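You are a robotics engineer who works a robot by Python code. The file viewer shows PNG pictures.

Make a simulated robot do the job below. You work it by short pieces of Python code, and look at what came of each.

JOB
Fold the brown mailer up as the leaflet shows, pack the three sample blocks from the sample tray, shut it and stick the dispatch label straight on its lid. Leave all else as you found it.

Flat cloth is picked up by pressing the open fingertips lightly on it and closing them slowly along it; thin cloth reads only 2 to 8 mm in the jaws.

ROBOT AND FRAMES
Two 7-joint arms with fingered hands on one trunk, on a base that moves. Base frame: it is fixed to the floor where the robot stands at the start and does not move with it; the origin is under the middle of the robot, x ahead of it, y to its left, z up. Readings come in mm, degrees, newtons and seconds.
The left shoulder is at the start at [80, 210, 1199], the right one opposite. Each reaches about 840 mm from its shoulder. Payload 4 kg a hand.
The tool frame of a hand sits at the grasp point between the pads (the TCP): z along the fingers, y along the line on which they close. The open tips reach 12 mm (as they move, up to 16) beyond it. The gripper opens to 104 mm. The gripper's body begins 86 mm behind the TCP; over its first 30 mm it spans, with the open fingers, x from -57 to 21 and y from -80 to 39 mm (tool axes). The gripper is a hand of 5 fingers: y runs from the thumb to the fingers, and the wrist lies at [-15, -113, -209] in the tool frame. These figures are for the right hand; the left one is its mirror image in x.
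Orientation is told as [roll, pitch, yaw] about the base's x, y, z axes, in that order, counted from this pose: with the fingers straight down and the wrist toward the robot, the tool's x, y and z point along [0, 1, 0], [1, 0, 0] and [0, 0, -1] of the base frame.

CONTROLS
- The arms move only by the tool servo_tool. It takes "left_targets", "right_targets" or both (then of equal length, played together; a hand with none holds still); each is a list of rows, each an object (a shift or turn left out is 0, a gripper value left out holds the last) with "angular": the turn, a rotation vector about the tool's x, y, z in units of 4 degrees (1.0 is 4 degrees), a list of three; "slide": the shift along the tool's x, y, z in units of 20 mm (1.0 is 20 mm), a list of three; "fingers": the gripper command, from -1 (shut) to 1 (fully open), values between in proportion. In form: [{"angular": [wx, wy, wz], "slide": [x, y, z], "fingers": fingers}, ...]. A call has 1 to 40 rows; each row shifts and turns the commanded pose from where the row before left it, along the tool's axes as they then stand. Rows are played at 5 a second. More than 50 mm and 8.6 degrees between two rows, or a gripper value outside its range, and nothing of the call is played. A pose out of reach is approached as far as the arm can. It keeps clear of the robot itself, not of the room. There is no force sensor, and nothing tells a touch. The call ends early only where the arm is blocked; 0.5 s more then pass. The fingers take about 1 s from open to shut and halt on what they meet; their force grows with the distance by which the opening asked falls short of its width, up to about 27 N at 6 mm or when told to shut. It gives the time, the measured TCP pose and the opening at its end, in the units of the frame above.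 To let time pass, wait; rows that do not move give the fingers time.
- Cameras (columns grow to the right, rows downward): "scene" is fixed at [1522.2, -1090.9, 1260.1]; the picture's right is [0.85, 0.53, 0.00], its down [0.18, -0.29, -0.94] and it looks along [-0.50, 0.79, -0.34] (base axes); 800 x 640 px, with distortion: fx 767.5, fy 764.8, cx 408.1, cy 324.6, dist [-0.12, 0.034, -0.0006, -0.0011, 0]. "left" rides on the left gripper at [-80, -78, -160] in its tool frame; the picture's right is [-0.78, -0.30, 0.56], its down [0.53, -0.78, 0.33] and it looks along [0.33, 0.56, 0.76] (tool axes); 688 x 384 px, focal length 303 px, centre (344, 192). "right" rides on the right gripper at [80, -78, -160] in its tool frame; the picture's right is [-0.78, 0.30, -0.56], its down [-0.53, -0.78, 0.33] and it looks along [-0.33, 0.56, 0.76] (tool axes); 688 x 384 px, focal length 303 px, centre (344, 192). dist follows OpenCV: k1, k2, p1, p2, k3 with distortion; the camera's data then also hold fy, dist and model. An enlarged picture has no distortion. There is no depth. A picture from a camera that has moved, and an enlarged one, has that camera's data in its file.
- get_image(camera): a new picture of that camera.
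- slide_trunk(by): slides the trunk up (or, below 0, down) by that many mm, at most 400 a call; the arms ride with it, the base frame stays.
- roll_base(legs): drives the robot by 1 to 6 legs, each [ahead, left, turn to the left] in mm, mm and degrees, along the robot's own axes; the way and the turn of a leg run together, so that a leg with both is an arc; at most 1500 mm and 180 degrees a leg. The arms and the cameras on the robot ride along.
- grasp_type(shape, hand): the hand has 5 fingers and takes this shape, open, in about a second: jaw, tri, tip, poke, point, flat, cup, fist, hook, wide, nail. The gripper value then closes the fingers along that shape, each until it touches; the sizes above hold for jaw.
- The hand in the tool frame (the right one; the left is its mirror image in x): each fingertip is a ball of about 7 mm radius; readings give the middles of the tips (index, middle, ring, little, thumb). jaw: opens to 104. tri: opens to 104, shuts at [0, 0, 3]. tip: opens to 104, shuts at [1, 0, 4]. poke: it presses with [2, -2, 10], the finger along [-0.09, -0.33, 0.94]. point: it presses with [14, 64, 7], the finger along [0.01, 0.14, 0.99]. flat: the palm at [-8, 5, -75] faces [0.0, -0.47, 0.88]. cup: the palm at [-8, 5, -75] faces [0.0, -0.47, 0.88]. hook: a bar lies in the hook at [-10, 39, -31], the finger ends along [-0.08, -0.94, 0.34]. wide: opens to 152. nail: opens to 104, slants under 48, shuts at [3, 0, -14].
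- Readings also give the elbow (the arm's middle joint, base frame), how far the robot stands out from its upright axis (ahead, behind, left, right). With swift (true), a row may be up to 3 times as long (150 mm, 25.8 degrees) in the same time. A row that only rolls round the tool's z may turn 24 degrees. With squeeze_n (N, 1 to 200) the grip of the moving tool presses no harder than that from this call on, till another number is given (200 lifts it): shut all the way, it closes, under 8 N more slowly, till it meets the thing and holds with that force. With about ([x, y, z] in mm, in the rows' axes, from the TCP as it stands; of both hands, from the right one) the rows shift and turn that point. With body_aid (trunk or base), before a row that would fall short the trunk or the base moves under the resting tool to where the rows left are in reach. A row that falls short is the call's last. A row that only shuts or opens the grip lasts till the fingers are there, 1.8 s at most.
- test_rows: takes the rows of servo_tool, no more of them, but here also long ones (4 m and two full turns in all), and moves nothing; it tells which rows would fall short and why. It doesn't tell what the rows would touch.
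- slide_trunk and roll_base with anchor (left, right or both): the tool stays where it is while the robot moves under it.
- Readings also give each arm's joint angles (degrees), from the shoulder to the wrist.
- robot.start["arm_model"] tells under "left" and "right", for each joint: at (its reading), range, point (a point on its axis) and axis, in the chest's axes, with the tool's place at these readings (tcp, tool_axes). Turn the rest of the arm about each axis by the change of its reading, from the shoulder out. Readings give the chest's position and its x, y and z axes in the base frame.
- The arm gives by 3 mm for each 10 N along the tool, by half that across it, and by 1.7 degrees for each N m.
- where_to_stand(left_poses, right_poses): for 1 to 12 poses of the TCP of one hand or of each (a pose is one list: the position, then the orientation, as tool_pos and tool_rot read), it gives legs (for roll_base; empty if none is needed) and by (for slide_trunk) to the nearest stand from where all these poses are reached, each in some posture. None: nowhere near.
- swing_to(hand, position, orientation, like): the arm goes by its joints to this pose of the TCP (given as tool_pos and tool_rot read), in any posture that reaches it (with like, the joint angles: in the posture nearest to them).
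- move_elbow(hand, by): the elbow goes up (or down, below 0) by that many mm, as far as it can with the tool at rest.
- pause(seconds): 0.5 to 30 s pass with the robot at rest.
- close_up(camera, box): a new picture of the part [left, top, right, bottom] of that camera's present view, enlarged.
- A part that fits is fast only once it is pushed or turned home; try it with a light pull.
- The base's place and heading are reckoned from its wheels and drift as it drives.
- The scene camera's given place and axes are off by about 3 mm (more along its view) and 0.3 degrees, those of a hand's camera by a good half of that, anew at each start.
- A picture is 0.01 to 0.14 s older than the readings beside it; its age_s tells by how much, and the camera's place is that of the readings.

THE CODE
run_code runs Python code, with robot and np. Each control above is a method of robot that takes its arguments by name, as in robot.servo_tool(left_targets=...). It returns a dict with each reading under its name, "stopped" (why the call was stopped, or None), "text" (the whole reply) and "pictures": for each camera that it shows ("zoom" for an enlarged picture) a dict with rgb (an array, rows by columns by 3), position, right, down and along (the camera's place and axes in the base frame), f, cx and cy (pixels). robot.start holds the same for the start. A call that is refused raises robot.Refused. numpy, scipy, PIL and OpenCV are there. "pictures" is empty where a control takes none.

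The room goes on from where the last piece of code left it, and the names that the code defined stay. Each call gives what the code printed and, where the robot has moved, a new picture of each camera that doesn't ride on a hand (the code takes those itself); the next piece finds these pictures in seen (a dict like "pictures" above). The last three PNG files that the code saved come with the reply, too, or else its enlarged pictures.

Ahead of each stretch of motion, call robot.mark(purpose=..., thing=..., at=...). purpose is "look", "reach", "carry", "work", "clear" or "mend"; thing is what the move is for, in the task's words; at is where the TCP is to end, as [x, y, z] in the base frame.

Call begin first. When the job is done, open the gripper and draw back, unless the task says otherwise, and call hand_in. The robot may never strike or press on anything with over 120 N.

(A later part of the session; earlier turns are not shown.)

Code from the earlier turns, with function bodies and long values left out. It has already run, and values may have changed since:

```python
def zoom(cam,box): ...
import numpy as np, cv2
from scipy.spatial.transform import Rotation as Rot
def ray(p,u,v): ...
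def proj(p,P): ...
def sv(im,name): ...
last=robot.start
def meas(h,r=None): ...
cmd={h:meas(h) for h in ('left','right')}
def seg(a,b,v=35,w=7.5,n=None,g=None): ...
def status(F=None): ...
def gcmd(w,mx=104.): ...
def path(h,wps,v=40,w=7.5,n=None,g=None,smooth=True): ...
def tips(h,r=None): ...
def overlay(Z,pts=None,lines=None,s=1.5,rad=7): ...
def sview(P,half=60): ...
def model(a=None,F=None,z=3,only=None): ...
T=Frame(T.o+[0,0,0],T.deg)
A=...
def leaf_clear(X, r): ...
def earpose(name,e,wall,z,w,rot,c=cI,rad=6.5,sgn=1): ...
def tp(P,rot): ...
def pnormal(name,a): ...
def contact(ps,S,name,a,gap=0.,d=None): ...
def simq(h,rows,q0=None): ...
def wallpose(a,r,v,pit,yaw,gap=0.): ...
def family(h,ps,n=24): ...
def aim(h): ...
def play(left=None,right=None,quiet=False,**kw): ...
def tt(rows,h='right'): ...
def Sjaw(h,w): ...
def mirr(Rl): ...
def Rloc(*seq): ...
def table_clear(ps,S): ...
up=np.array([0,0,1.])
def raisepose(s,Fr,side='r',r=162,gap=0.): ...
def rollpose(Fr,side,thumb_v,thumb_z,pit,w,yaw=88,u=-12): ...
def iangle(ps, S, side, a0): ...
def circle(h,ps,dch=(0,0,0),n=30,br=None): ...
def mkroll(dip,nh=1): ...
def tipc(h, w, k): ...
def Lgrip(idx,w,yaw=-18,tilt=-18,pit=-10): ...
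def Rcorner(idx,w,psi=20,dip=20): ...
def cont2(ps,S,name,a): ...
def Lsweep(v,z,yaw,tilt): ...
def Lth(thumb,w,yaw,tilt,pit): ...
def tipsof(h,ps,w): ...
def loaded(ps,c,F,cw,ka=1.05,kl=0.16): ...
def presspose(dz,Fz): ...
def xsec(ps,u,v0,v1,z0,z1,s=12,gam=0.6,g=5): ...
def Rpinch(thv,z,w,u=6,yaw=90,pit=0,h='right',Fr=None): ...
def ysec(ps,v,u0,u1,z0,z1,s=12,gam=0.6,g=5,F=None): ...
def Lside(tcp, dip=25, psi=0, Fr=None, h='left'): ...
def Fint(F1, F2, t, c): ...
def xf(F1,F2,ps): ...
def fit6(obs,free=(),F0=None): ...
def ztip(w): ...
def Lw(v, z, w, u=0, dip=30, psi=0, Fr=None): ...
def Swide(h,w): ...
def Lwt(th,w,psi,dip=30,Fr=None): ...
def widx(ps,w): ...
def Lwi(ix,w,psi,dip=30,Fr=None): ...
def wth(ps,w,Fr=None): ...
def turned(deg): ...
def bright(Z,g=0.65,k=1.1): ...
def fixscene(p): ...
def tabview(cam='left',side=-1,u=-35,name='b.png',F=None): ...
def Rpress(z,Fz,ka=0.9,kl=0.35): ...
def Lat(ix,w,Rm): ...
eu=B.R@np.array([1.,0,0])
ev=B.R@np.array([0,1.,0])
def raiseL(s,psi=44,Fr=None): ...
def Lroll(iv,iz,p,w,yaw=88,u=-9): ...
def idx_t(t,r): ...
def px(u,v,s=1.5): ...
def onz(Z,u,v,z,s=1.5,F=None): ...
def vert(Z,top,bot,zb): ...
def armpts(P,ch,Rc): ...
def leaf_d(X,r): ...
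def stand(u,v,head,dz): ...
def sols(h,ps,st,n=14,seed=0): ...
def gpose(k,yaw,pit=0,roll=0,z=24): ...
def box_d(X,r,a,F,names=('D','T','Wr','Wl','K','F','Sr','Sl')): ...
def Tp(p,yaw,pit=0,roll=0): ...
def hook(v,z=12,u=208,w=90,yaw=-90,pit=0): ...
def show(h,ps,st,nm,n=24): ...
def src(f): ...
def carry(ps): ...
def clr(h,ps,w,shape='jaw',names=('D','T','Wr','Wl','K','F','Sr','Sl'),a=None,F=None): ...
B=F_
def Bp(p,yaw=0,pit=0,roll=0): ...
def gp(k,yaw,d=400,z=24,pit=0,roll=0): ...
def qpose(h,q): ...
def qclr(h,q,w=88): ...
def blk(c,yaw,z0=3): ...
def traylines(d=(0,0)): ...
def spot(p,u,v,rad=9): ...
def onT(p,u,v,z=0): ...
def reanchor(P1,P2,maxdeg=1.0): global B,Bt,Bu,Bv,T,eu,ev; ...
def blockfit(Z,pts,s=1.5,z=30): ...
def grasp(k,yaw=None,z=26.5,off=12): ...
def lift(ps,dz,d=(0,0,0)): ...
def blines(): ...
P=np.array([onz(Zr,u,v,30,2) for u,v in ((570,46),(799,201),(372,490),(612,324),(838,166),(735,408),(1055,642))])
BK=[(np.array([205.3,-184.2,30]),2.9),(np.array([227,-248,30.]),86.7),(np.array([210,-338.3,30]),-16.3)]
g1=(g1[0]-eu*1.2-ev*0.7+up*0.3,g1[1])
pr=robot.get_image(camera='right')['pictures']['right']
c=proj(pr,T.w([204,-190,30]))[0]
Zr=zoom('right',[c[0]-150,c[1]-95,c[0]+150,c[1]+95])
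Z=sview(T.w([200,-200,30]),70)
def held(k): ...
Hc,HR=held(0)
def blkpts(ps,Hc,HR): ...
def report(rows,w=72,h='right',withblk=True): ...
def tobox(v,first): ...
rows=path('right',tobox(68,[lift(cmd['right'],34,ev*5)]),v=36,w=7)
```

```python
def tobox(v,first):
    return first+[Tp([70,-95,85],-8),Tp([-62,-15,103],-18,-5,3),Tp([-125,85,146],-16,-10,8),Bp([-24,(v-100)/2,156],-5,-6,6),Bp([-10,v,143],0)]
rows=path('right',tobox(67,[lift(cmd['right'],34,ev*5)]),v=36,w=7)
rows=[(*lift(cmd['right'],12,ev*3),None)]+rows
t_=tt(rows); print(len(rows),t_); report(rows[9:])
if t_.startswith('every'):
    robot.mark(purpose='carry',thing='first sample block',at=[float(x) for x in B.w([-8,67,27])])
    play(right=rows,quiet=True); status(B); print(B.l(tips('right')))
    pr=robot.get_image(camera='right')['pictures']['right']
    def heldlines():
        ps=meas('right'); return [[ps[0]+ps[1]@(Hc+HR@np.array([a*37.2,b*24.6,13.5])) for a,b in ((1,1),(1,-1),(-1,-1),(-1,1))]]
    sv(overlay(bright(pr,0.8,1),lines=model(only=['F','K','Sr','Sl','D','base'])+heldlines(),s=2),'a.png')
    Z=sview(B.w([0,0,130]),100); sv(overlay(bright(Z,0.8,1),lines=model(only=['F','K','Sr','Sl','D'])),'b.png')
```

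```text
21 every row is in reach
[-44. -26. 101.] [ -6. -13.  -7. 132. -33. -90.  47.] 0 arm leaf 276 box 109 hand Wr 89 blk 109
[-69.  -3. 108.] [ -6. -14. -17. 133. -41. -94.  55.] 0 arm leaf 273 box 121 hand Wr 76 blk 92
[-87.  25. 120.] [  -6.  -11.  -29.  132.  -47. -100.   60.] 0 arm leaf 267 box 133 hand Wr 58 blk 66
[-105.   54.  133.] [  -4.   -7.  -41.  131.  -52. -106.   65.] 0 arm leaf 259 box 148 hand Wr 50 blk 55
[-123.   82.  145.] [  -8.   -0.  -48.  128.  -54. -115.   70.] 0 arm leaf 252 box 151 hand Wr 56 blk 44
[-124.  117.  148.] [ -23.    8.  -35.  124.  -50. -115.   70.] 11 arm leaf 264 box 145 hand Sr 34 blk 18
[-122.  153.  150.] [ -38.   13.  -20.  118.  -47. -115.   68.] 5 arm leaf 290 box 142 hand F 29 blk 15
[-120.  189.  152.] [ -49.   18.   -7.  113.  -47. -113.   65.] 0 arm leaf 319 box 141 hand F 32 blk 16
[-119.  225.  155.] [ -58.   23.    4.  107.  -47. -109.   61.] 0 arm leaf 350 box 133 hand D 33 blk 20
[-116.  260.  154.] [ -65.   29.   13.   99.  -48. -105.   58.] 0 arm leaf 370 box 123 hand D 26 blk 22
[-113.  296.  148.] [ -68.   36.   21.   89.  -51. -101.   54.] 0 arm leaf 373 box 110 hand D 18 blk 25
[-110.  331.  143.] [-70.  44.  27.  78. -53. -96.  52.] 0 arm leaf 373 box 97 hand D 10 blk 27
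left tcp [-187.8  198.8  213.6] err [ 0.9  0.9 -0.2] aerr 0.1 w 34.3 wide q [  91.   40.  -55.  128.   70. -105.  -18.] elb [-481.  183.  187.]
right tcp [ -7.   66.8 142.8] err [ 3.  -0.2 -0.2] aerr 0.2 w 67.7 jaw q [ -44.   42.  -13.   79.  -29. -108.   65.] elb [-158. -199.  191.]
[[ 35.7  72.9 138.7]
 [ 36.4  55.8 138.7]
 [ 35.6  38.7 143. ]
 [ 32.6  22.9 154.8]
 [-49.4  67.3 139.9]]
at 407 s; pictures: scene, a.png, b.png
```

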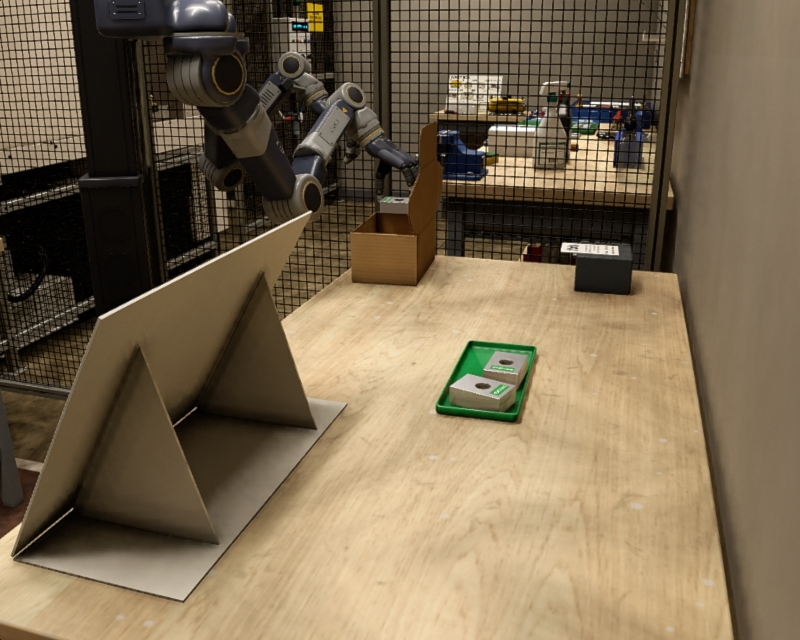

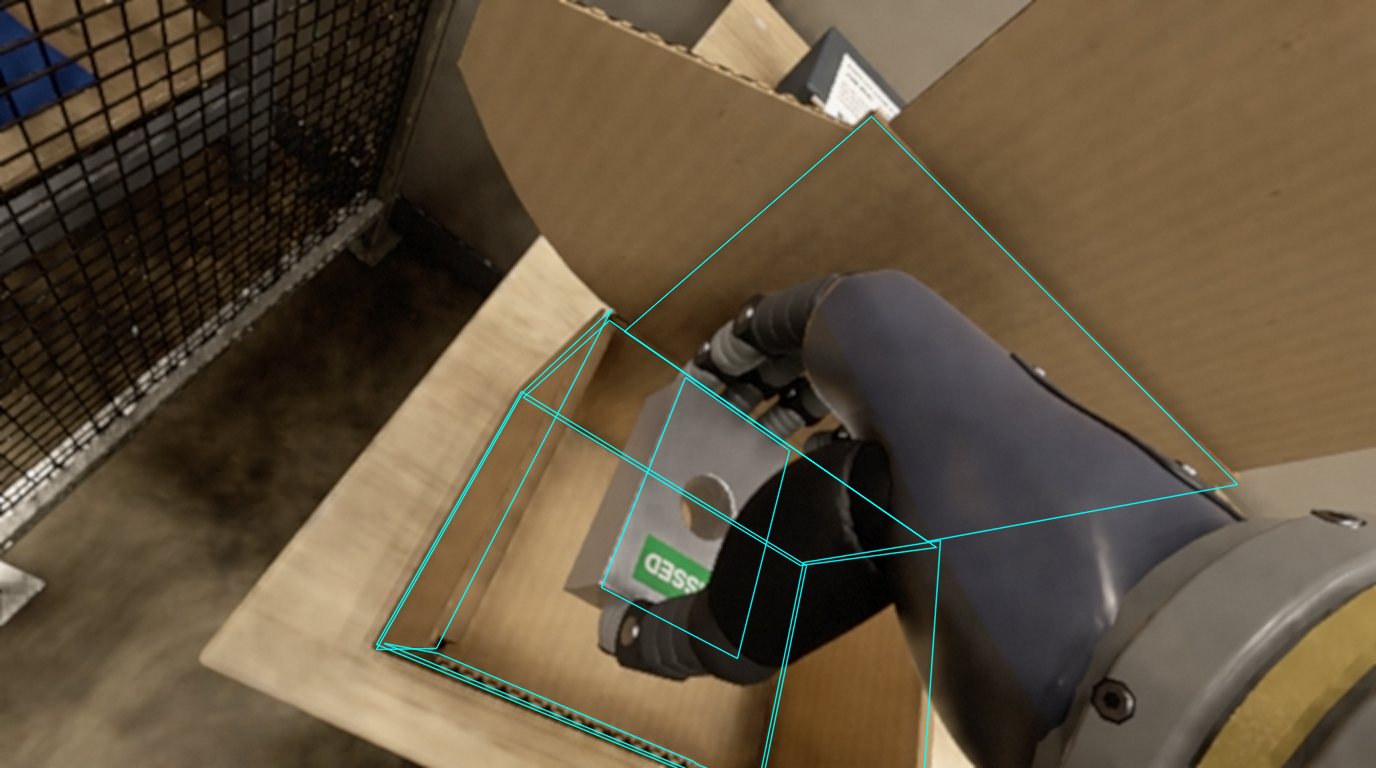

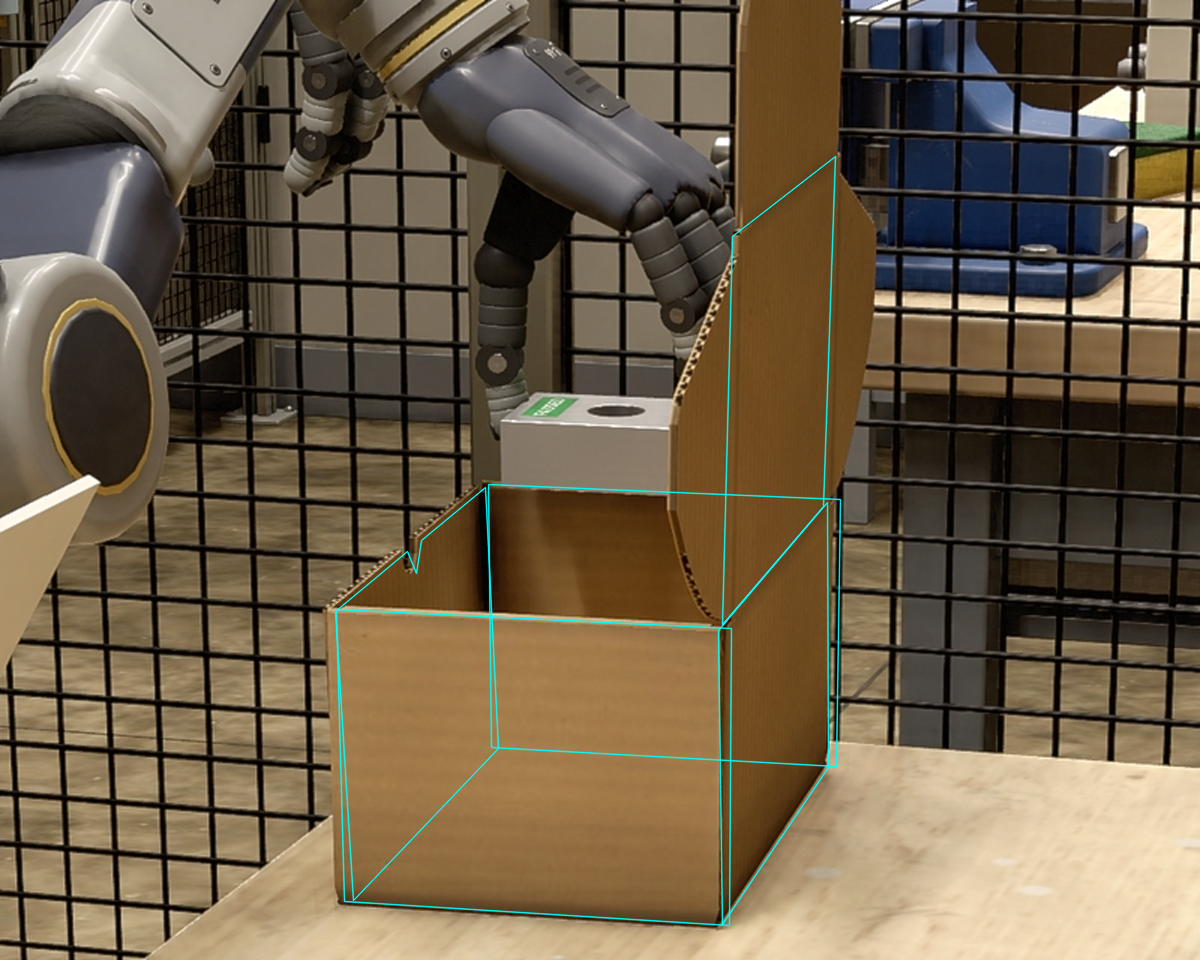

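```python
def lower(v,u=-10.5,z=26.3,yaw=0): return [(*Bp([u,v,zz],yaw),None) for zz in (120,92,64,42,31,z)]
rows=lower(67); t_=tt(rows); print(t_); report(rows)
play(right=rows,quiet=True); status(B)
robot.mark(purpose='clear',thing='first sample block',at=[float(x) for x in B.w([-10,60,135])])
play(right=[(*cmd['right'],gcmd(82))],quiet=True); status(B); print(B.l(tips('right')))
pr=robot.get_image(camera='right')['pictures']['right']
sv(overlay(bright(pr,0.7,1),lines=model(only=['F','K','Sr','Sl','D','base'])+heldlines(),s=2),'a.png')
```

```text
every row is in reach
[-110.  331.  120.] [ -49.   39.   -5.   77.  -33. -103.   64.] 0 arm leaf 374 box 97 hand D 10 blk 22
[-110.  331.   92.] [-53.  36.   1.  75. -36. -98.  65.] 0 arm leaf 374 box 89 hand F 6 blk 20
[-110.  331.   64.] [-56.  34.   6.  73. -38. -94.  66.] 0 arm leaf 374 box 61 hand F 5 blk 19
[-110.  331.   42.] [-58.  33.   9.  70. -40. -90.  68.] 0 arm leaf 374 box 39 hand F 4 blk 19
[-110.  331.   31.] [-59.  33.  11.  69. -41. -88.  68.] 0 arm leaf 374 box 28 hand F 4 blk 18
[-110.  331.   26.] [-60.  32.  13.  69. -41. -87.  68.] 0 arm leaf 374 box 23 hand F 3 blk 18
left tcp [-188.1  198.6  213.8] err [0.6 0.7 0. ] aerr 0.1 w 34.3 wide q [  91.   40.  -55.  128.   70. -105.  -18.] elb [-481.  183.  187.]
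right tcp [-9.3 68.  26.2] err [ 1.2  1.  -0.1] aerr 0.3 w 67.7 jaw q [-44.  33. -14.  68. -29. -92.  76.] elb [-174. -238.  162.]
left tcp [-187.8  198.7  213.6] err [ 0.9  0.8 -0.2] aerr 0.1 w 34.3 wide q [  91.   40.  -55.  128.   70. -105.  -18.] elb [-481.  183.  187.]
right tcp [-8.6 67.7 25.6] err [ 1.9  0.7 -0.7] aerr 0.2 w 83.0 jaw q [-45.  33. -14.  68. -29. -92.  76.] elb [-174. -238.  162.]
[[ 39.6  73.4  21.9]
 [ 40.7  56.3  21.8]
 [ 40.2  39.7  25.6]
 [ 40.5  23.7  40.8]
 [-57.3  67.6  22.9]]
at 409 s; pictures: scene, a.png
```

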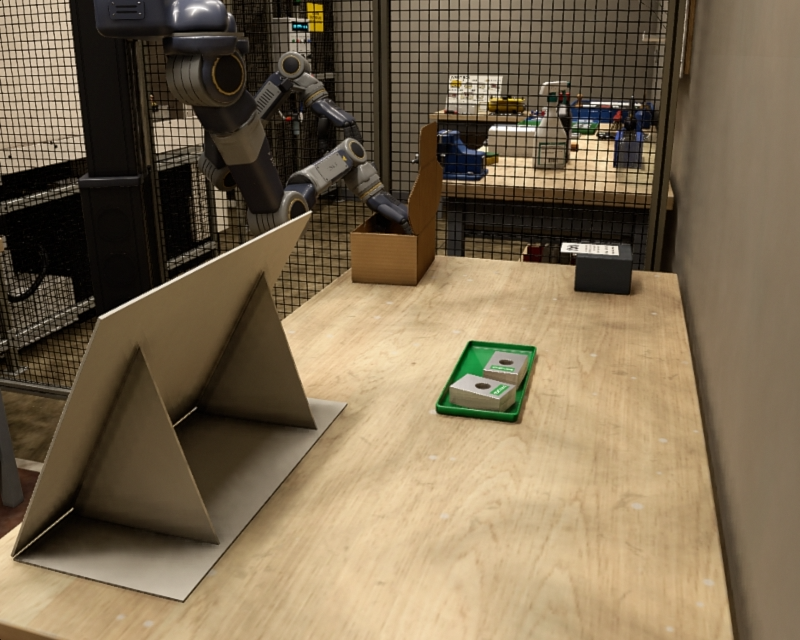

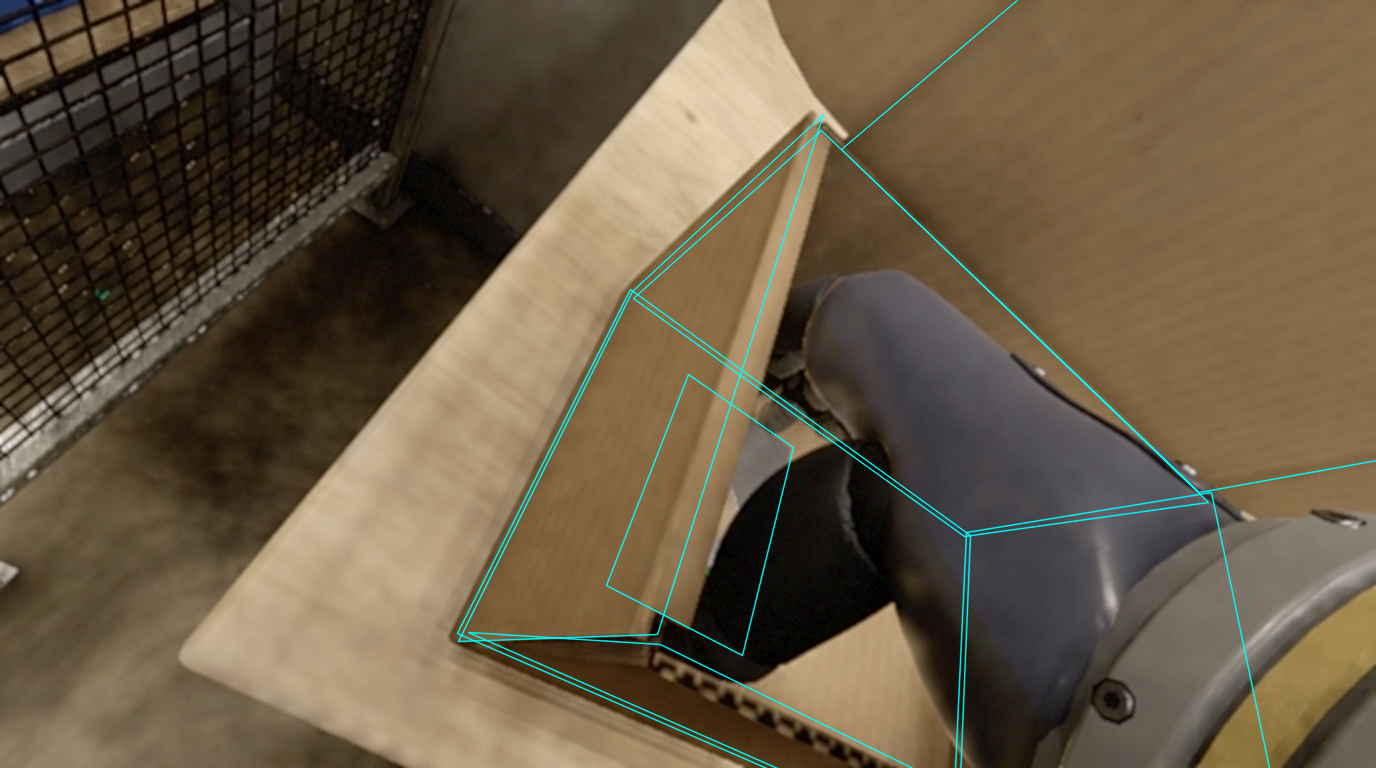

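```python
def frombox(v,end):
    return [Bp([-10.5,v,122],0),Bp([-24,(v-100)/2,142],-5,-6,6),Tp([-125,85,132],-16,-10,8),Tp([-62,-15,98],-18,-5,3)]+end
g3=grasp(2,off=11)
rows=path('right',frombox(67,[Tp([90,-180,85],-18),lift(g3,42)]),v=42,w=7)
rows=[(x[0],x[1],gcmd(88) if i>6 else None) for i,x in enumerate(rows)]
t_=tt(rows+seg(lift(g3,42),g3)); print(len(rows),t_); report(rows+seg(lift(g3,42),g3),w=83,withblk=False)
```

```text
22 every row is in reach
[-110.  331.   67.] [-47.  35.  -8.  73. -31. -97.  70.] 0 arm leaf 369 box 63 hand F 0 blk 0
[-110.  331.  107.] [ -52.   38.   -1.   76.  -35. -101.   64.] 0 arm leaf 374 box 96 hand F 1 blk 0
[-112.  307.  128.] [ -57.   35.    6.   85.  -42. -102.   61.] 0 arm leaf 375 box 106 hand F 12 blk 0
[-116.  268.  137.] [ -64.   28.   13.   96.  -47. -102.   60.] 0 arm leaf 370 box 120 hand F 18 blk 0
[-119.  228.  141.] [ -69.   22.   17.  105.  -50. -104.   60.] 0 arm leaf 357 box 131 hand F 20 blk 0
[-120.  188.  138.] [ -72.   16.   19.  112.  -51. -106.   63.] 0 arm leaf 329 box 129 hand F 18 blk 0
[-122.  148.  136.] [ -71.    9.   17.  118.  -52. -109.   67.] 0 arm leaf 295 box 129 hand F 16 blk 0
[-124.  108.  133.] [ -67.    2.   11.  124.  -52. -112.   71.] 0 arm leaf 261 box 134 hand Sr 31 blk 0
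[-116.   71.  127.] [ -57.   -5.    5.  129.  -50. -111.   73.] 0 arm leaf 237 box 138 hand Wr 51 blk 0
[-95.  38. 116.] [ -46.  -10.    4.  131.  -45. -105.   69.] 0 arm leaf 232 box 137 hand Wr 52 blk 0
[-75.   5. 105.] [-35. -14.   5. 132. -39. -98.  63.] 0 arm leaf 241 box 122 hand Wr 70 blk 0
[-52. -26.  97.] [-26. -15.  10. 132. -32. -92.  54.] 0 arm leaf 255 box 113 hand Wr 92 blk 0
[-24. -56.  95.] [-19. -13.  16. 130. -25. -88.  44.] 0 arm leaf 267 box 114 hand Wr 84 blk 0
[  3. -85.  92.] [-14.  -9.  23. 127. -18. -85.  33.] 0 arm leaf 256 box 124 hand Wr 81 blk 0
[  30. -115.   90.] [-10.  -3.  29. 123. -13. -84.  23.] 0 arm leaf 225 box 143 hand Wr 92 blk 0
[  57. -144.   88.] [ -5.   4.  35. 117. -11. -83.  12.] 0 arm leaf 195 box 169 hand Wr 115 blk 0
[  84. -174.   85.] [ -1.  11.  39. 111. -10. -82.   3.] 0 arm leaf 169 box 189 hand Wr 145 blk 0
[ 110. -205.   82.] [  4.  18.  41. 104. -10. -80.  -6.] 0 arm leaf 144 box 187 hand Wr 179 blk 0
[ 136. -235.   79.] [ 10.  25.  43.  96. -10. -78. -13.] 0 arm leaf 124 box 177 hand Wr 215 blk 0
[ 162. -266.   75.] [ 16.  31.  43.  88. -10. -75. -19.] 0 arm leaf 105 box 161 hand Wr 252 blk 0
[ 187. -297.   72.] [ 22.  37.  43.  79. -11. -72. -23.] 0 arm leaf 91 box 151 hand Wr 290 blk 0
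[ 213. -328.   68.] [ 28.  43.  43.  69. -12. -68. -27.] 0 arm leaf 88 box 154 hand Wr 328 blk 0
[ 213. -328.   48.] [ 28.  42.  44.  66. -12. -65. -27.] 0 arm leaf 88 box 156 hand Wr 326 blk 0
[ 213. -328.   26.] [ 28.  41.  44.  64. -11. -62. -28.] 0 arm leaf 91 box 158 hand Wr 325 blk 0
at 409 s; pictures: scene
```

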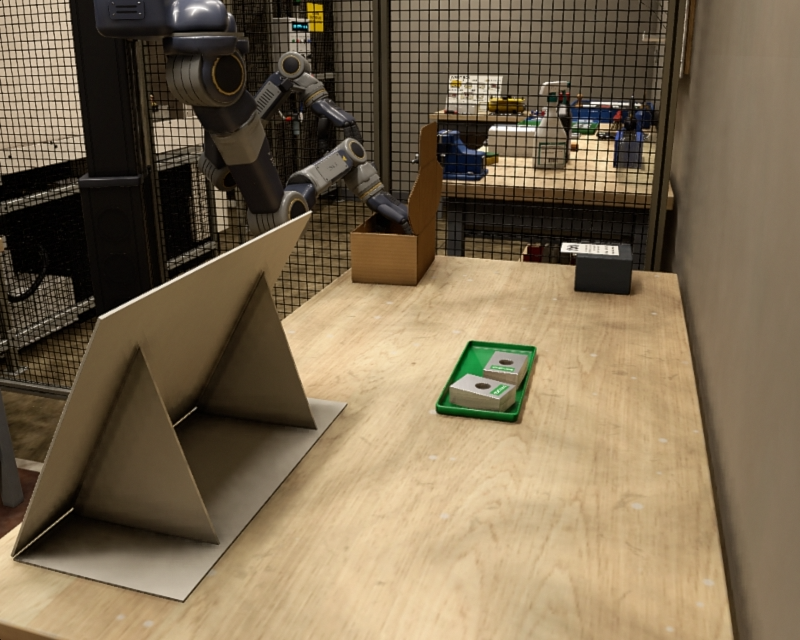

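```python
first=[(*Bp([-10,67,42]),None)]
play(right=first+rows[:4],quiet=True)
prb=robot.get_image(camera='right')['pictures']['right']
sv(overlay(bright(prb,0.7,1),lines=model(only=['F','K','Sr','Sl','D','base']),s=2),'a.png')
robot.mark(purpose='reach',thing='second sample block',at=[float(x) for x in g3[0]])
play(right=rows[4:],quiet=True); status(T); print(qclr('right',np.array(last['right_joint angles'])))
pr=robot.get_image(camera='right')['pictures']['right']; c=proj(pr,T.w([215,-320,30]))[0]
Zr=zoom('right',[c[0]-160,c[1]-100,c[0]+160,c[1]+100]); BK[0]=(None,0)
sv(overlay(bright(Zr,0.8,1),lines=blines(),s=2),'b.png')
```

```text
left tcp [-295.8  448.7  212.7] err [ 1.5 -0.  -1.1] aerr 0.1 w 34.3 wide q [  91.   39.  -55.  128.   70. -105.  -18.] elb [-586.  410.  186.]
right tcp [ 215.1 -325.6   64.5] err [ 2.   2.2 -4. ] aerr 0.2 w 88.3 jaw q [ 31.  41.  35.  69.  -9. -69. -23.] elb [-117. -124.  191.]
(array([ 215., -327.,   66.]), 84, 171, 55)
at 416 s; pictures: scene, a.png, b.png
```

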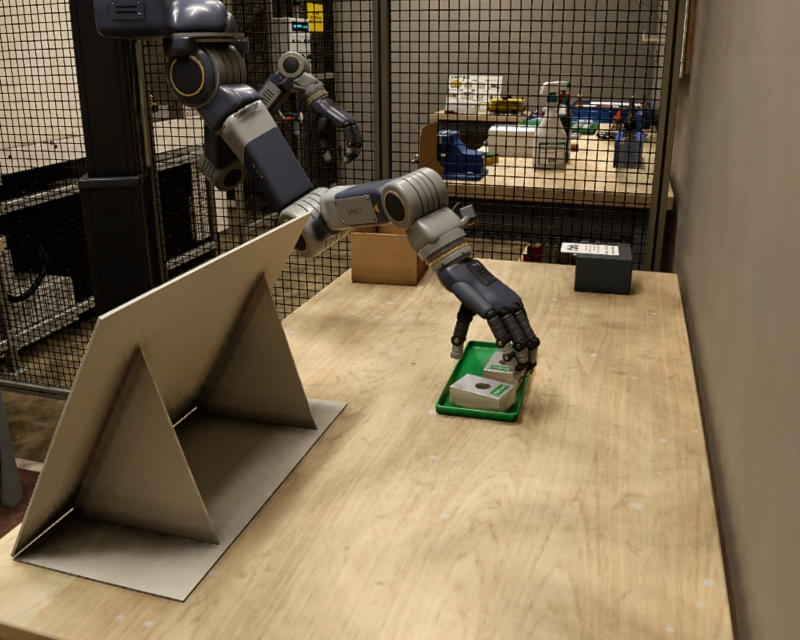

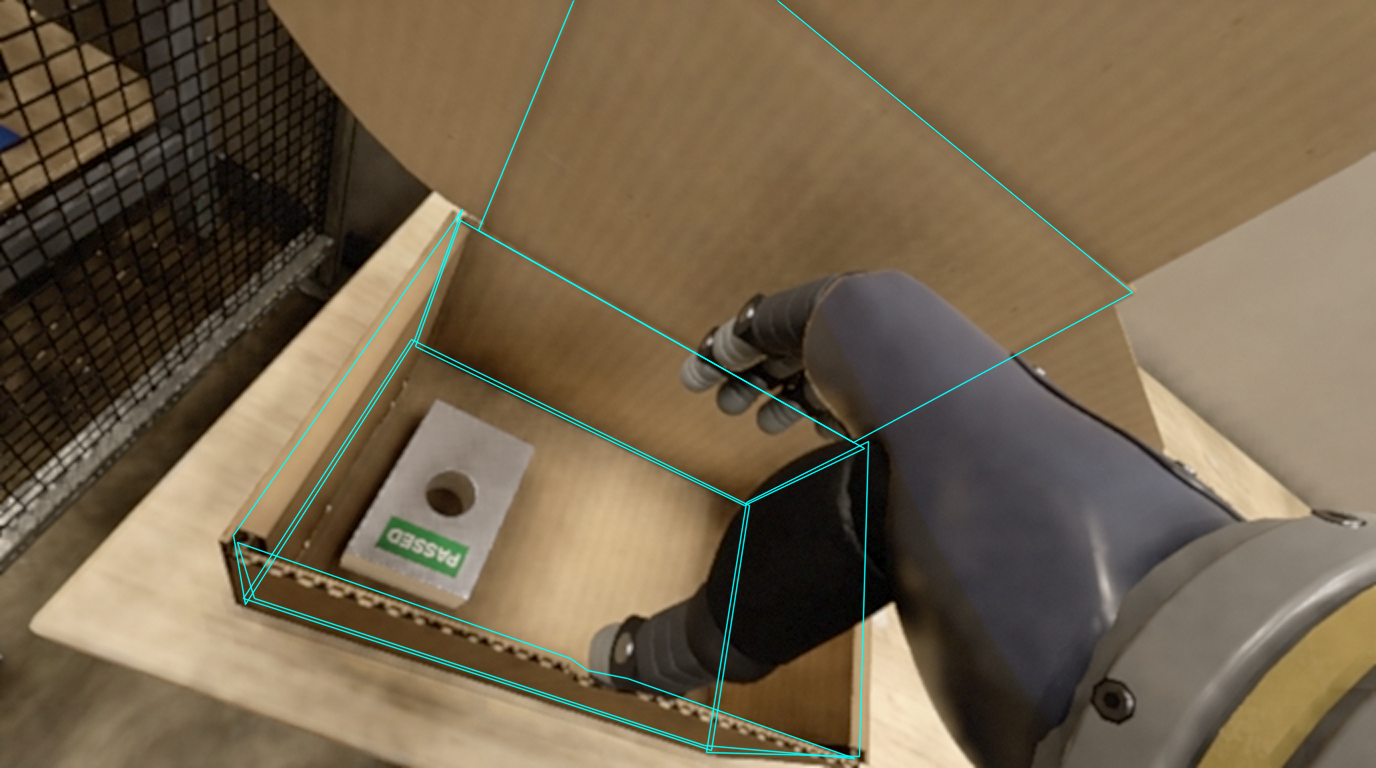

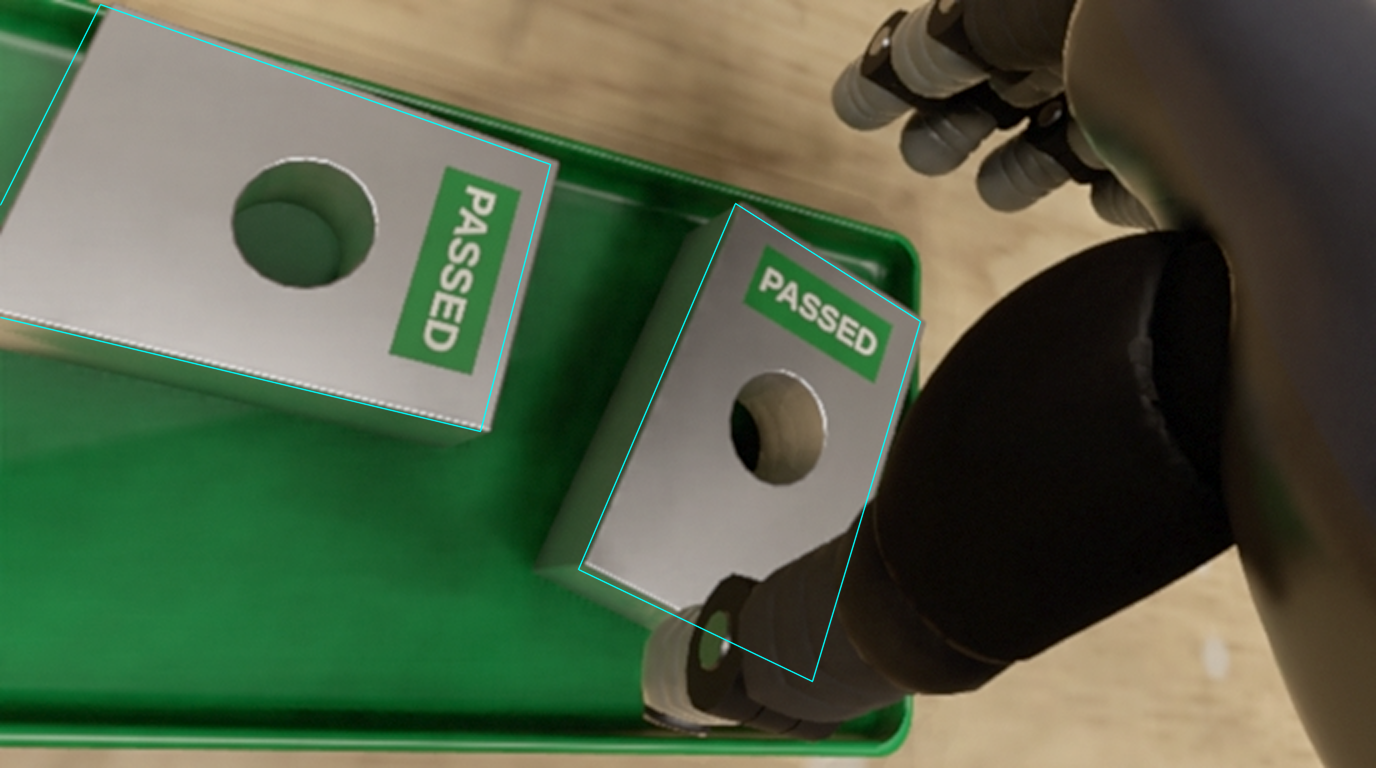

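```python
P=np.array([onz(prb,u,v,30,2,B) for u,v in ((437,400),(533,447),(470,599),(341,562))]); print(P,P.mean(0))
r_,Pa=aim('right'); exp=cmd['right'][0]+np.array(last['right_fingertips'])@cmd['right'][1].T
print('robot aim - my cmd',T.R.T@(Pa-exp).mean(0),' aim - meas',T.R.T@(Pa-tips('right')).mean(0))
print(last['chest position'], T.l(pr['position']), T.l(meas('right')[0]+meas('right')[1]@[80,-78,-160]))
```

```text
[[ 28.4  81.4  30. ]
 [ 27.1  33.3  30. ]
 [-46.   32.9  30. ]
 [-49.3  82.7  30. ]] [-10.   57.6  30. ]
robot aim - my cmd [ 0.4 -0.2 -0.6]  aim - meas [-1.6 -2.4  3.4]
[347.3, -74.6, 1224.7] [ 165.4 -227.   225. ] [ 163.1 -226.4  224.4]
at 416 s; pictures: scene
```

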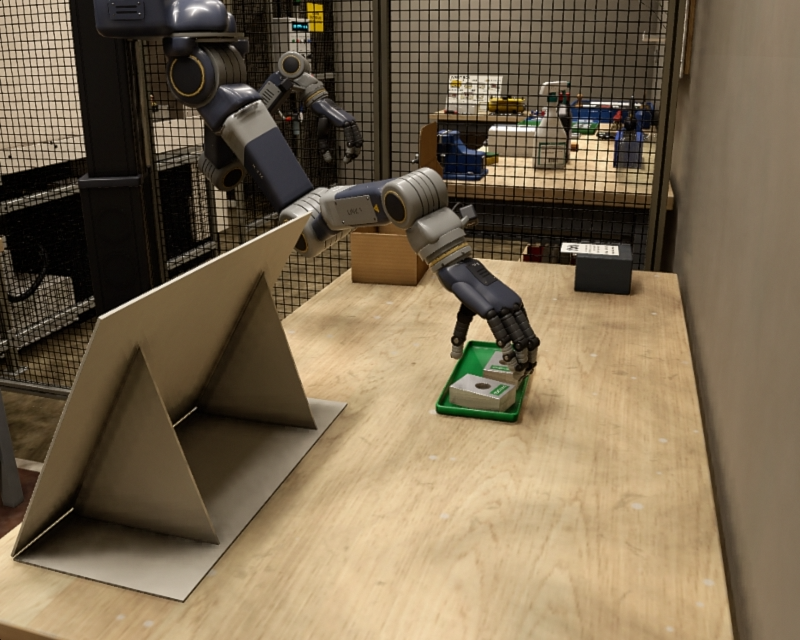

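```python
BK[2]=(np.array([210.6,-338.8,30]),-16.3); BK[1]=(np.array([227.4,-248.8,30]),86.7)
g3=grasp(2,off=11); g3=(g3[0]-eu*0.8-ev*0.8+up*2,g3[1])
play(right=[(*lift(g3,20),None),(*lift(g3,6),gcmd(86)),(*g3,None)],quiet=True); z=T.l(meas('right')[0])[2]; print(T.l(meas('right')[0]))
g3=lift(g3,float(np.clip(26.6-z,-2.5,2.5)))
play(right=[(*g3,-1.0)] if abs(26.6-z)<0.3 else [(*g3,None),(*g3,-1.0)],quiet=True,squeeze_n=18); status(T); print(T.l(tips('right')))
pr=robot.get_image(camera='right')['pictures']['right']; c=proj(pr,T.w([210,-338,30]))[0]
Zr=zoom('right',[c[0]-150,c[1]-95,c[0]+150,c[1]+95])
sv(overlay(bright(Zr,0.8,1),lines=blines(),s=2),'a.png')
Hc,HR=held(2); print(Hc)
rows=path('right',[lift(cmd['right'],36),Tp([100,-190,85],-16)]+tobox(13,[])[1:],v=38,w=7)
rows=[(*lift(cmd['right'],12),None)]+rows
t_=tt(rows+lower(13)); print(len(rows),t_); report(rows)
```

```text
[ 215.6 -330.1   28.6]
left tcp [-295.7  448.6  212.7] err [ 1.6 -0.1 -1.1] aerr 0.1 w 34.3 wide q [  91.   39.  -55.  128.   70. -105.  -18.] elb [-586.  410.  186.]
right tcp [ 215.  -330.5   26.7] err [ 2.2 -1.4  0.2] aerr 0.2 w 73.4 jaw q [ 32.  39.  36.  64.  -7. -62. -24.] elb [-127. -123.  183.]
[[ 257.3 -336.7   22.5]
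 [ 251.6 -352.8   23.3]
 [ 245.9 -368.6   27.1]
 [ 240.  -382.9   39. ]
 [ 173.1 -317.4   23.1]]
[-9.2 -1.9 10.2]
22 every row is in reach
[ 213. -329.   38.] [ 32.  39.  36.  66.  -8. -65. -24.] 0 arm leaf 87 box 174 hand Wr 326 blk 445
[ 212. -328.   63.] [ 31.  40.  36.  69.  -9. -69. -24.] 0 arm leaf 85 box 171 hand Wr 327 blk 438
[ 189. -300.   67.] [ 26.  35.  37.  79.  -8. -72. -21.] 0 arm leaf 89 box 168 hand Wr 292 blk 402
[ 166. -271.   72.] [ 20.  30.  38.  87.  -8. -75. -18.] 0 arm leaf 100 box 174 hand Wr 258 blk 366
[ 143. -243.   76.] [ 15.  25.  38.  95.  -7. -78. -13.] 0 arm leaf 119 box 186 hand Wr 224 blk 331
[ 120. -214.   81.] [  9.  19.  38. 102.  -8. -80.  -8.] 0 arm leaf 135 box 191 hand Wr 191 blk 296
[  96. -186.   85.] [  3.  14.  37. 108.  -8. -82.  -2.] 0 arm leaf 156 box 193 hand Wr 160 blk 261
[  71. -159.   88.] [ -2.   7.  36. 115.  -9. -83.   6.] 0 arm leaf 179 box 186 hand Wr 131 blk 229
[  46. -132.   91.] [ -7.   0.  33. 120. -10. -83.  16.] 0 arm leaf 205 box 160 hand Wr 107 blk 199
[  21. -105.   94.] [-12.  -6.  28. 125. -14. -84.  26.] 0 arm leaf 234 box 138 hand Wr 90 blk 170
[ -4. -78.  97.] [-15. -10.  21. 129. -19. -86.  36.] 0 arm leaf 264 box 123 hand Wr 83 blk 146
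[-29. -51.  99.] [-18. -13.  12. 131. -26. -89.  45.] 0 arm leaf 265 box 115 hand Wr 89 blk 127
[-54. -24. 102.] [-19. -14.   2. 132. -34. -93.  53.] 0 arm leaf 260 box 115 hand Wr 90 blk 109
[-75.   5. 112.] [-20. -13.  -9. 133. -42. -98.  59.] 0 arm leaf 256 box 124 hand Wr 71 blk 83
[-93.  34. 124.] [ -19.   -9.  -20.  132.  -48. -103.   64.] 0 arm leaf 252 box 138 hand Wr 54 blk 62
[-112.   64.  137.] [ -20.   -4.  -30.  130.  -53. -110.   68.] 0 arm leaf 249 box 148 hand Wr 50 blk 59
[-124.   95.  147.] [ -26.    3.  -32.  127.  -53. -115.   70.] 3 arm leaf 255 box 149 hand Sr 47 blk 32
[-122.  132.  149.] [ -35.    9.  -22.  122.  -49. -115.   68.] 3 arm leaf 275 box 144 hand Sr 29 blk 16
[-119.  169.  152.] [ -45.   14.  -11.  116.  -47. -114.   65.] 0 arm leaf 302 box 142 hand F 31 blk 17
[-117.  205.  155.] [ -54.   20.   -0.  111.  -46. -110.   61.] 0 arm leaf 333 box 132 hand D 32 blk 19
[-112.  241.  151.] [ -61.   27.   10.  102.  -45. -106.   55.] 0 arm leaf 362 box 116 hand D 22 blk 21
[-106.  277.  143.] [ -65.   35.   20.   91.  -47. -103.   50.] 0 arm leaf 373 box 97 hand D 10 blk 24
at 418 s; pictures: scene, a.png
```

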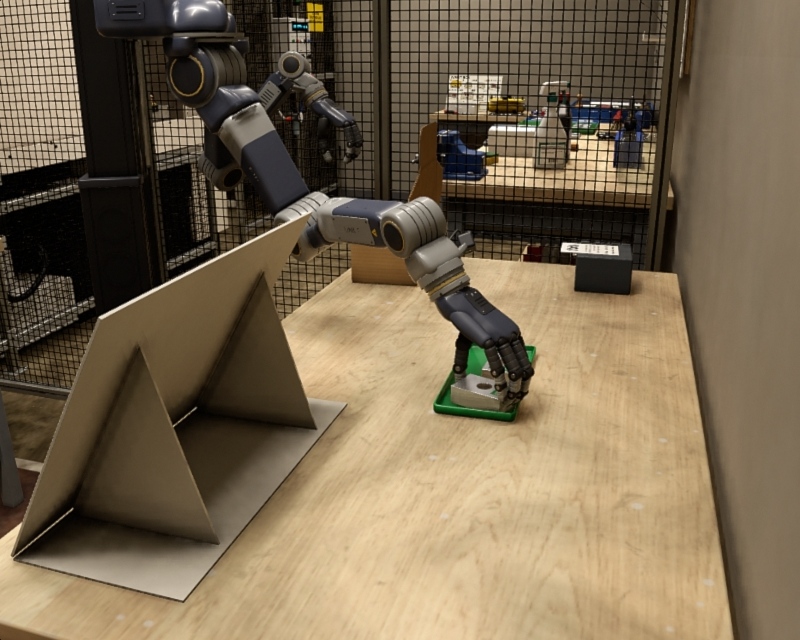

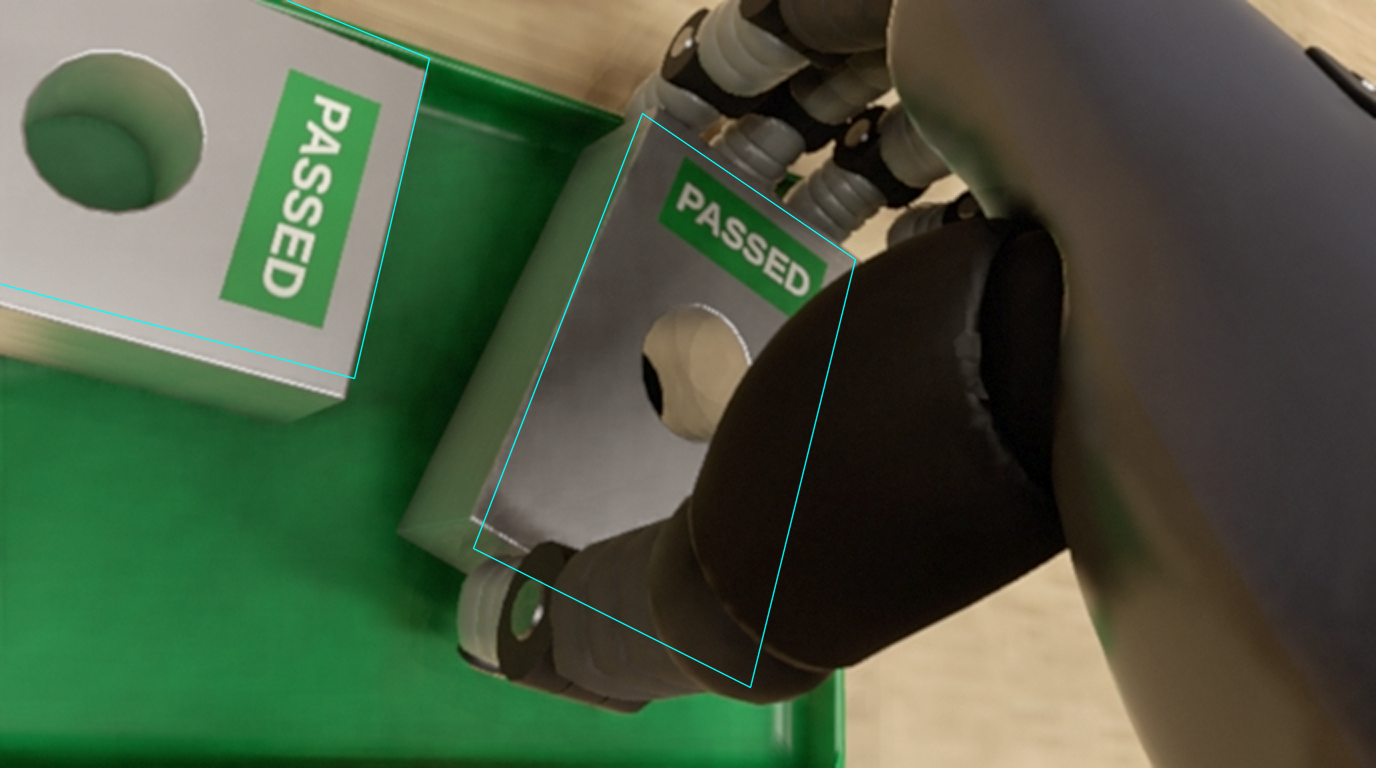

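```python
print(last['right_fingertips'])
robot.mark(purpose='carry',thing='second sample block',at=[float(x) for x in B.w([-10,13,27])])
play(right=rows[:2],quiet=True); status(T); print(last['right_fingertips'])
pr=robot.get_image(camera='right')['pictures']['right']; c=proj(pr,meas('right')[0])[0]
Zr=zoom('right',[c[0]-150,c[1]-95,c[0]+150,c[1]+95]); Hc=np.array([-9.2,1.5,10.2])
sv(overlay(bright(Zr,0.8,1),lines=heldlines()+blk(*BK[1]),s=2),'a.png')
Z=sview(T.w([205,-320,50]),70); sv(overlay(Z),'b.png')
```

```text
[[5.9, 42.3, 4.2], [-11.2, 41.4, 3.4], [-27.9, 40.3, -0.3], [-43.4, 38.7, -12.1], [0.8, -43.9, 3.6]]
left tcp [-295.7  448.7  212.7] err [ 1.6  0.  -1.1] aerr 0.1 w 34.3 wide q [  91.   40.  -55.  128.   70. -105.  -18.] elb [-588.  411.  188.]
right tcp [ 213.1 -326.4   61.9] err [ 0.8  1.9 -0.7] aerr 0.2 w 70.7 jaw q [ 31.  41.  37.  69.  -9. -69. -24.] elb [-120. -120.  186.]
[[5.7, 40.0, 3.9], [-11.1, 40.6, 3.8], [-28.3, 39.1, 1.3], [-43.4, 38.7, -12.1], [1.6, -44.5, 2.6]]
at 419 s; pictures: scene, a.png, b.png
```

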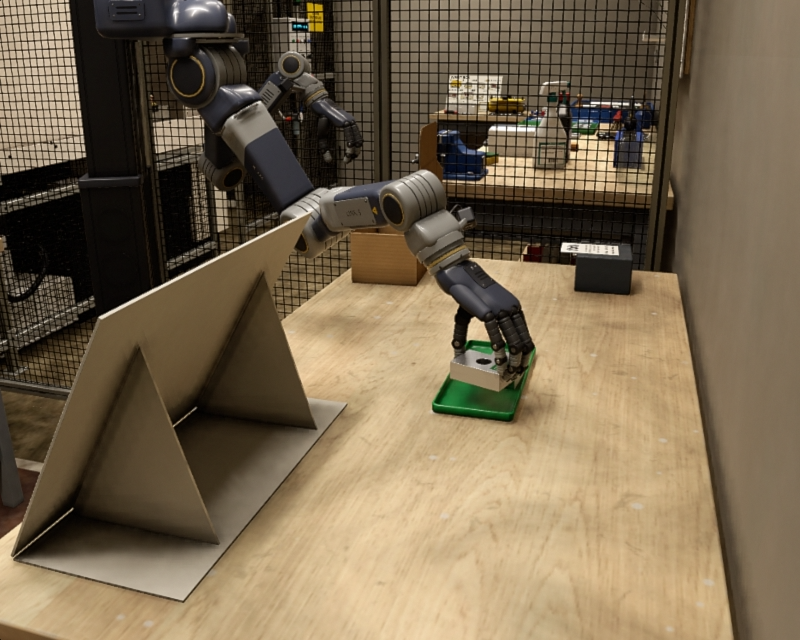

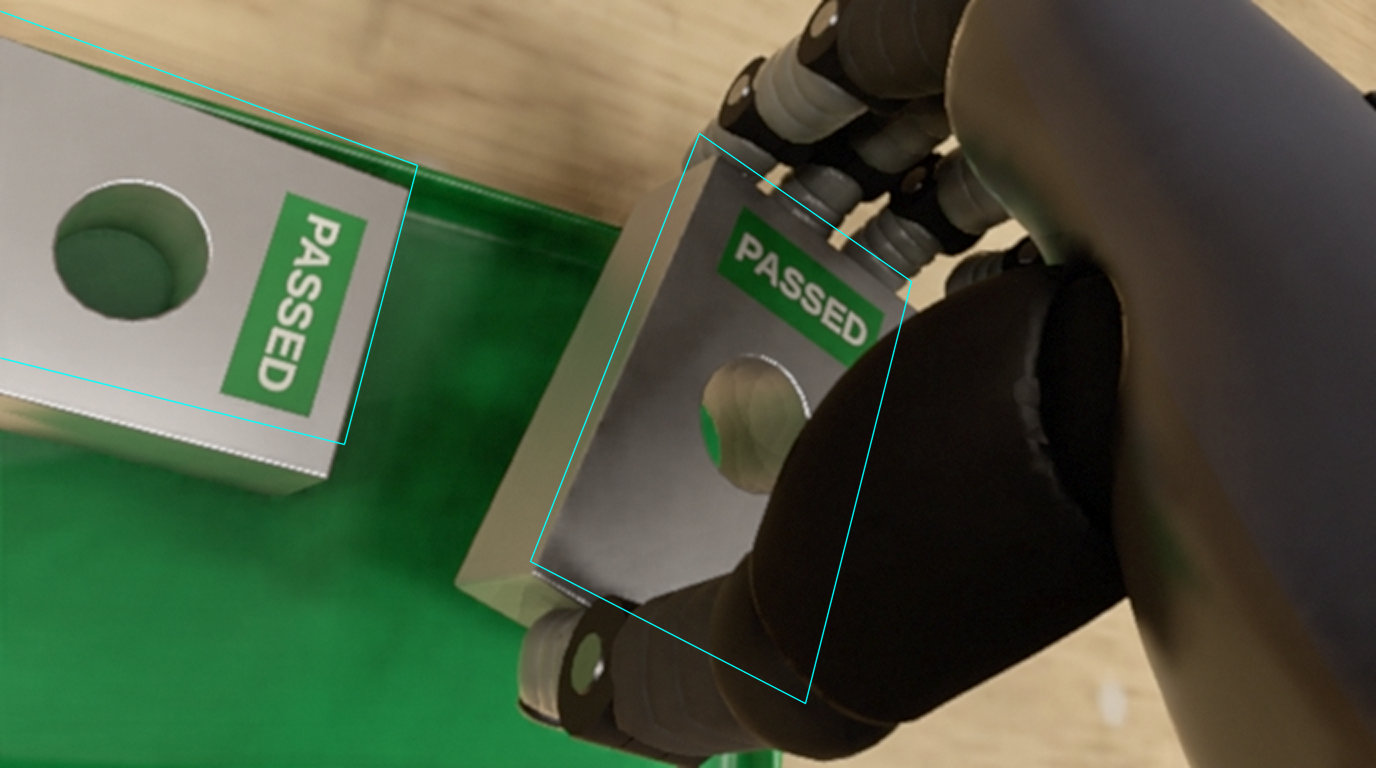

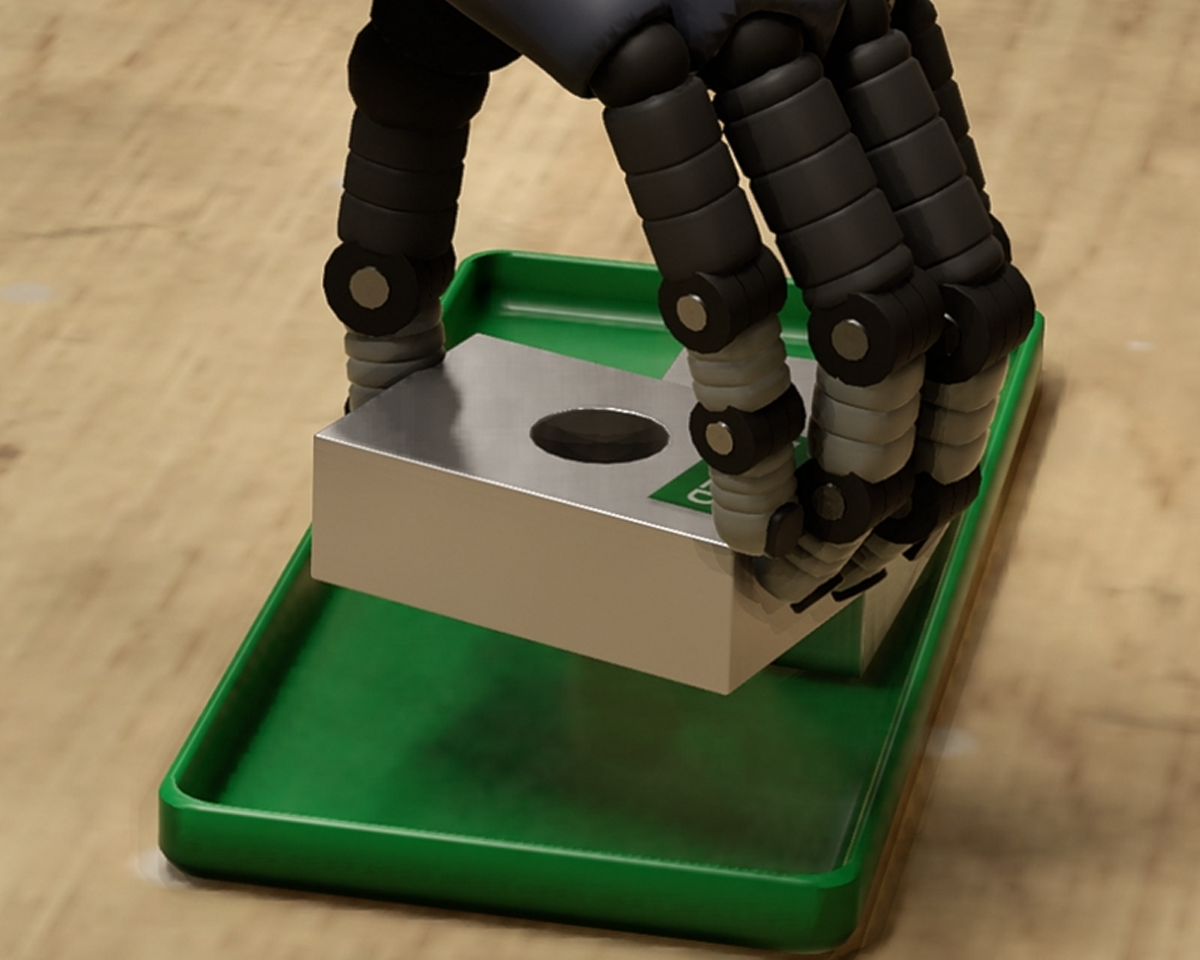

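```python
def inhand(Zp,a,b,hole,s=2,top=-3.3):
    ps=meas('right'); out=[]
    for u,v in (a,b,hole):
        o,d=ray(Zp,*px(u,v,s)); o=ps[1].T@(o-ps[0]); d=ps[1].T@d; out.append(o+d*(top-o[2])/d[2])
    e=out[0]-out[1]; yaw=np.degrees(np.arctan2(e[0],e[1])); print(np.array(out).round(1),'yaw in hand %.1f'%yaw,np.linalg.norm(e))
    return out[2],yaw
hc,hy=inhand(Zr,(714,156),(535,570),(756,423)); Hc=np.array([hc[0],hc[1],10.2])
v2=3.3-hc[0]-0.8; print(v2)
rows=path('right',[Tp([100,-190,85],-16)]+tobox(v2,[])[1:-1]+[Bp([-10.5,v2,143],-hy)],v=38,w=7)
t_=tt(rows+lower(v2,yaw=-hy)); print(t_)
if t_.startswith('every'):
    play(right=rows,quiet=True); status(B)
    pr=robot.get_image(camera='right')['pictures']['right']
    sv(overlay(bright(pr,0.7,1),lines=model(only=['F','K','Sr','Sl','D','base'])+heldlines(),s=2),'a.png')
```

```text
[[ 11.3  36.7  -3.3]
 [ 14.1 -36.4  -3.3]
 [-11.7  -1.3  -3.3]] yaw in hand -2.2 73.15300235502083
14.206852984026739
every row is in reach
left tcp [-186.8  198.   213.2] err [ 1.9  0.1 -0.6] aerr 0.1 w 34.3 wide q [  91.   40.  -55.  128.   70. -105.  -17.] elb [-485.  182.  187.]
right tcp [ -8.9  15.1 141.7] err [ 1.6  0.9 -1.3] aerr 0.1 w 72.0 jaw q [ -43.   33.  -10.   93.  -32. -109.   57.] elb [-169. -239.  160.]
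at 424 s; pictures: scene, a.png
```

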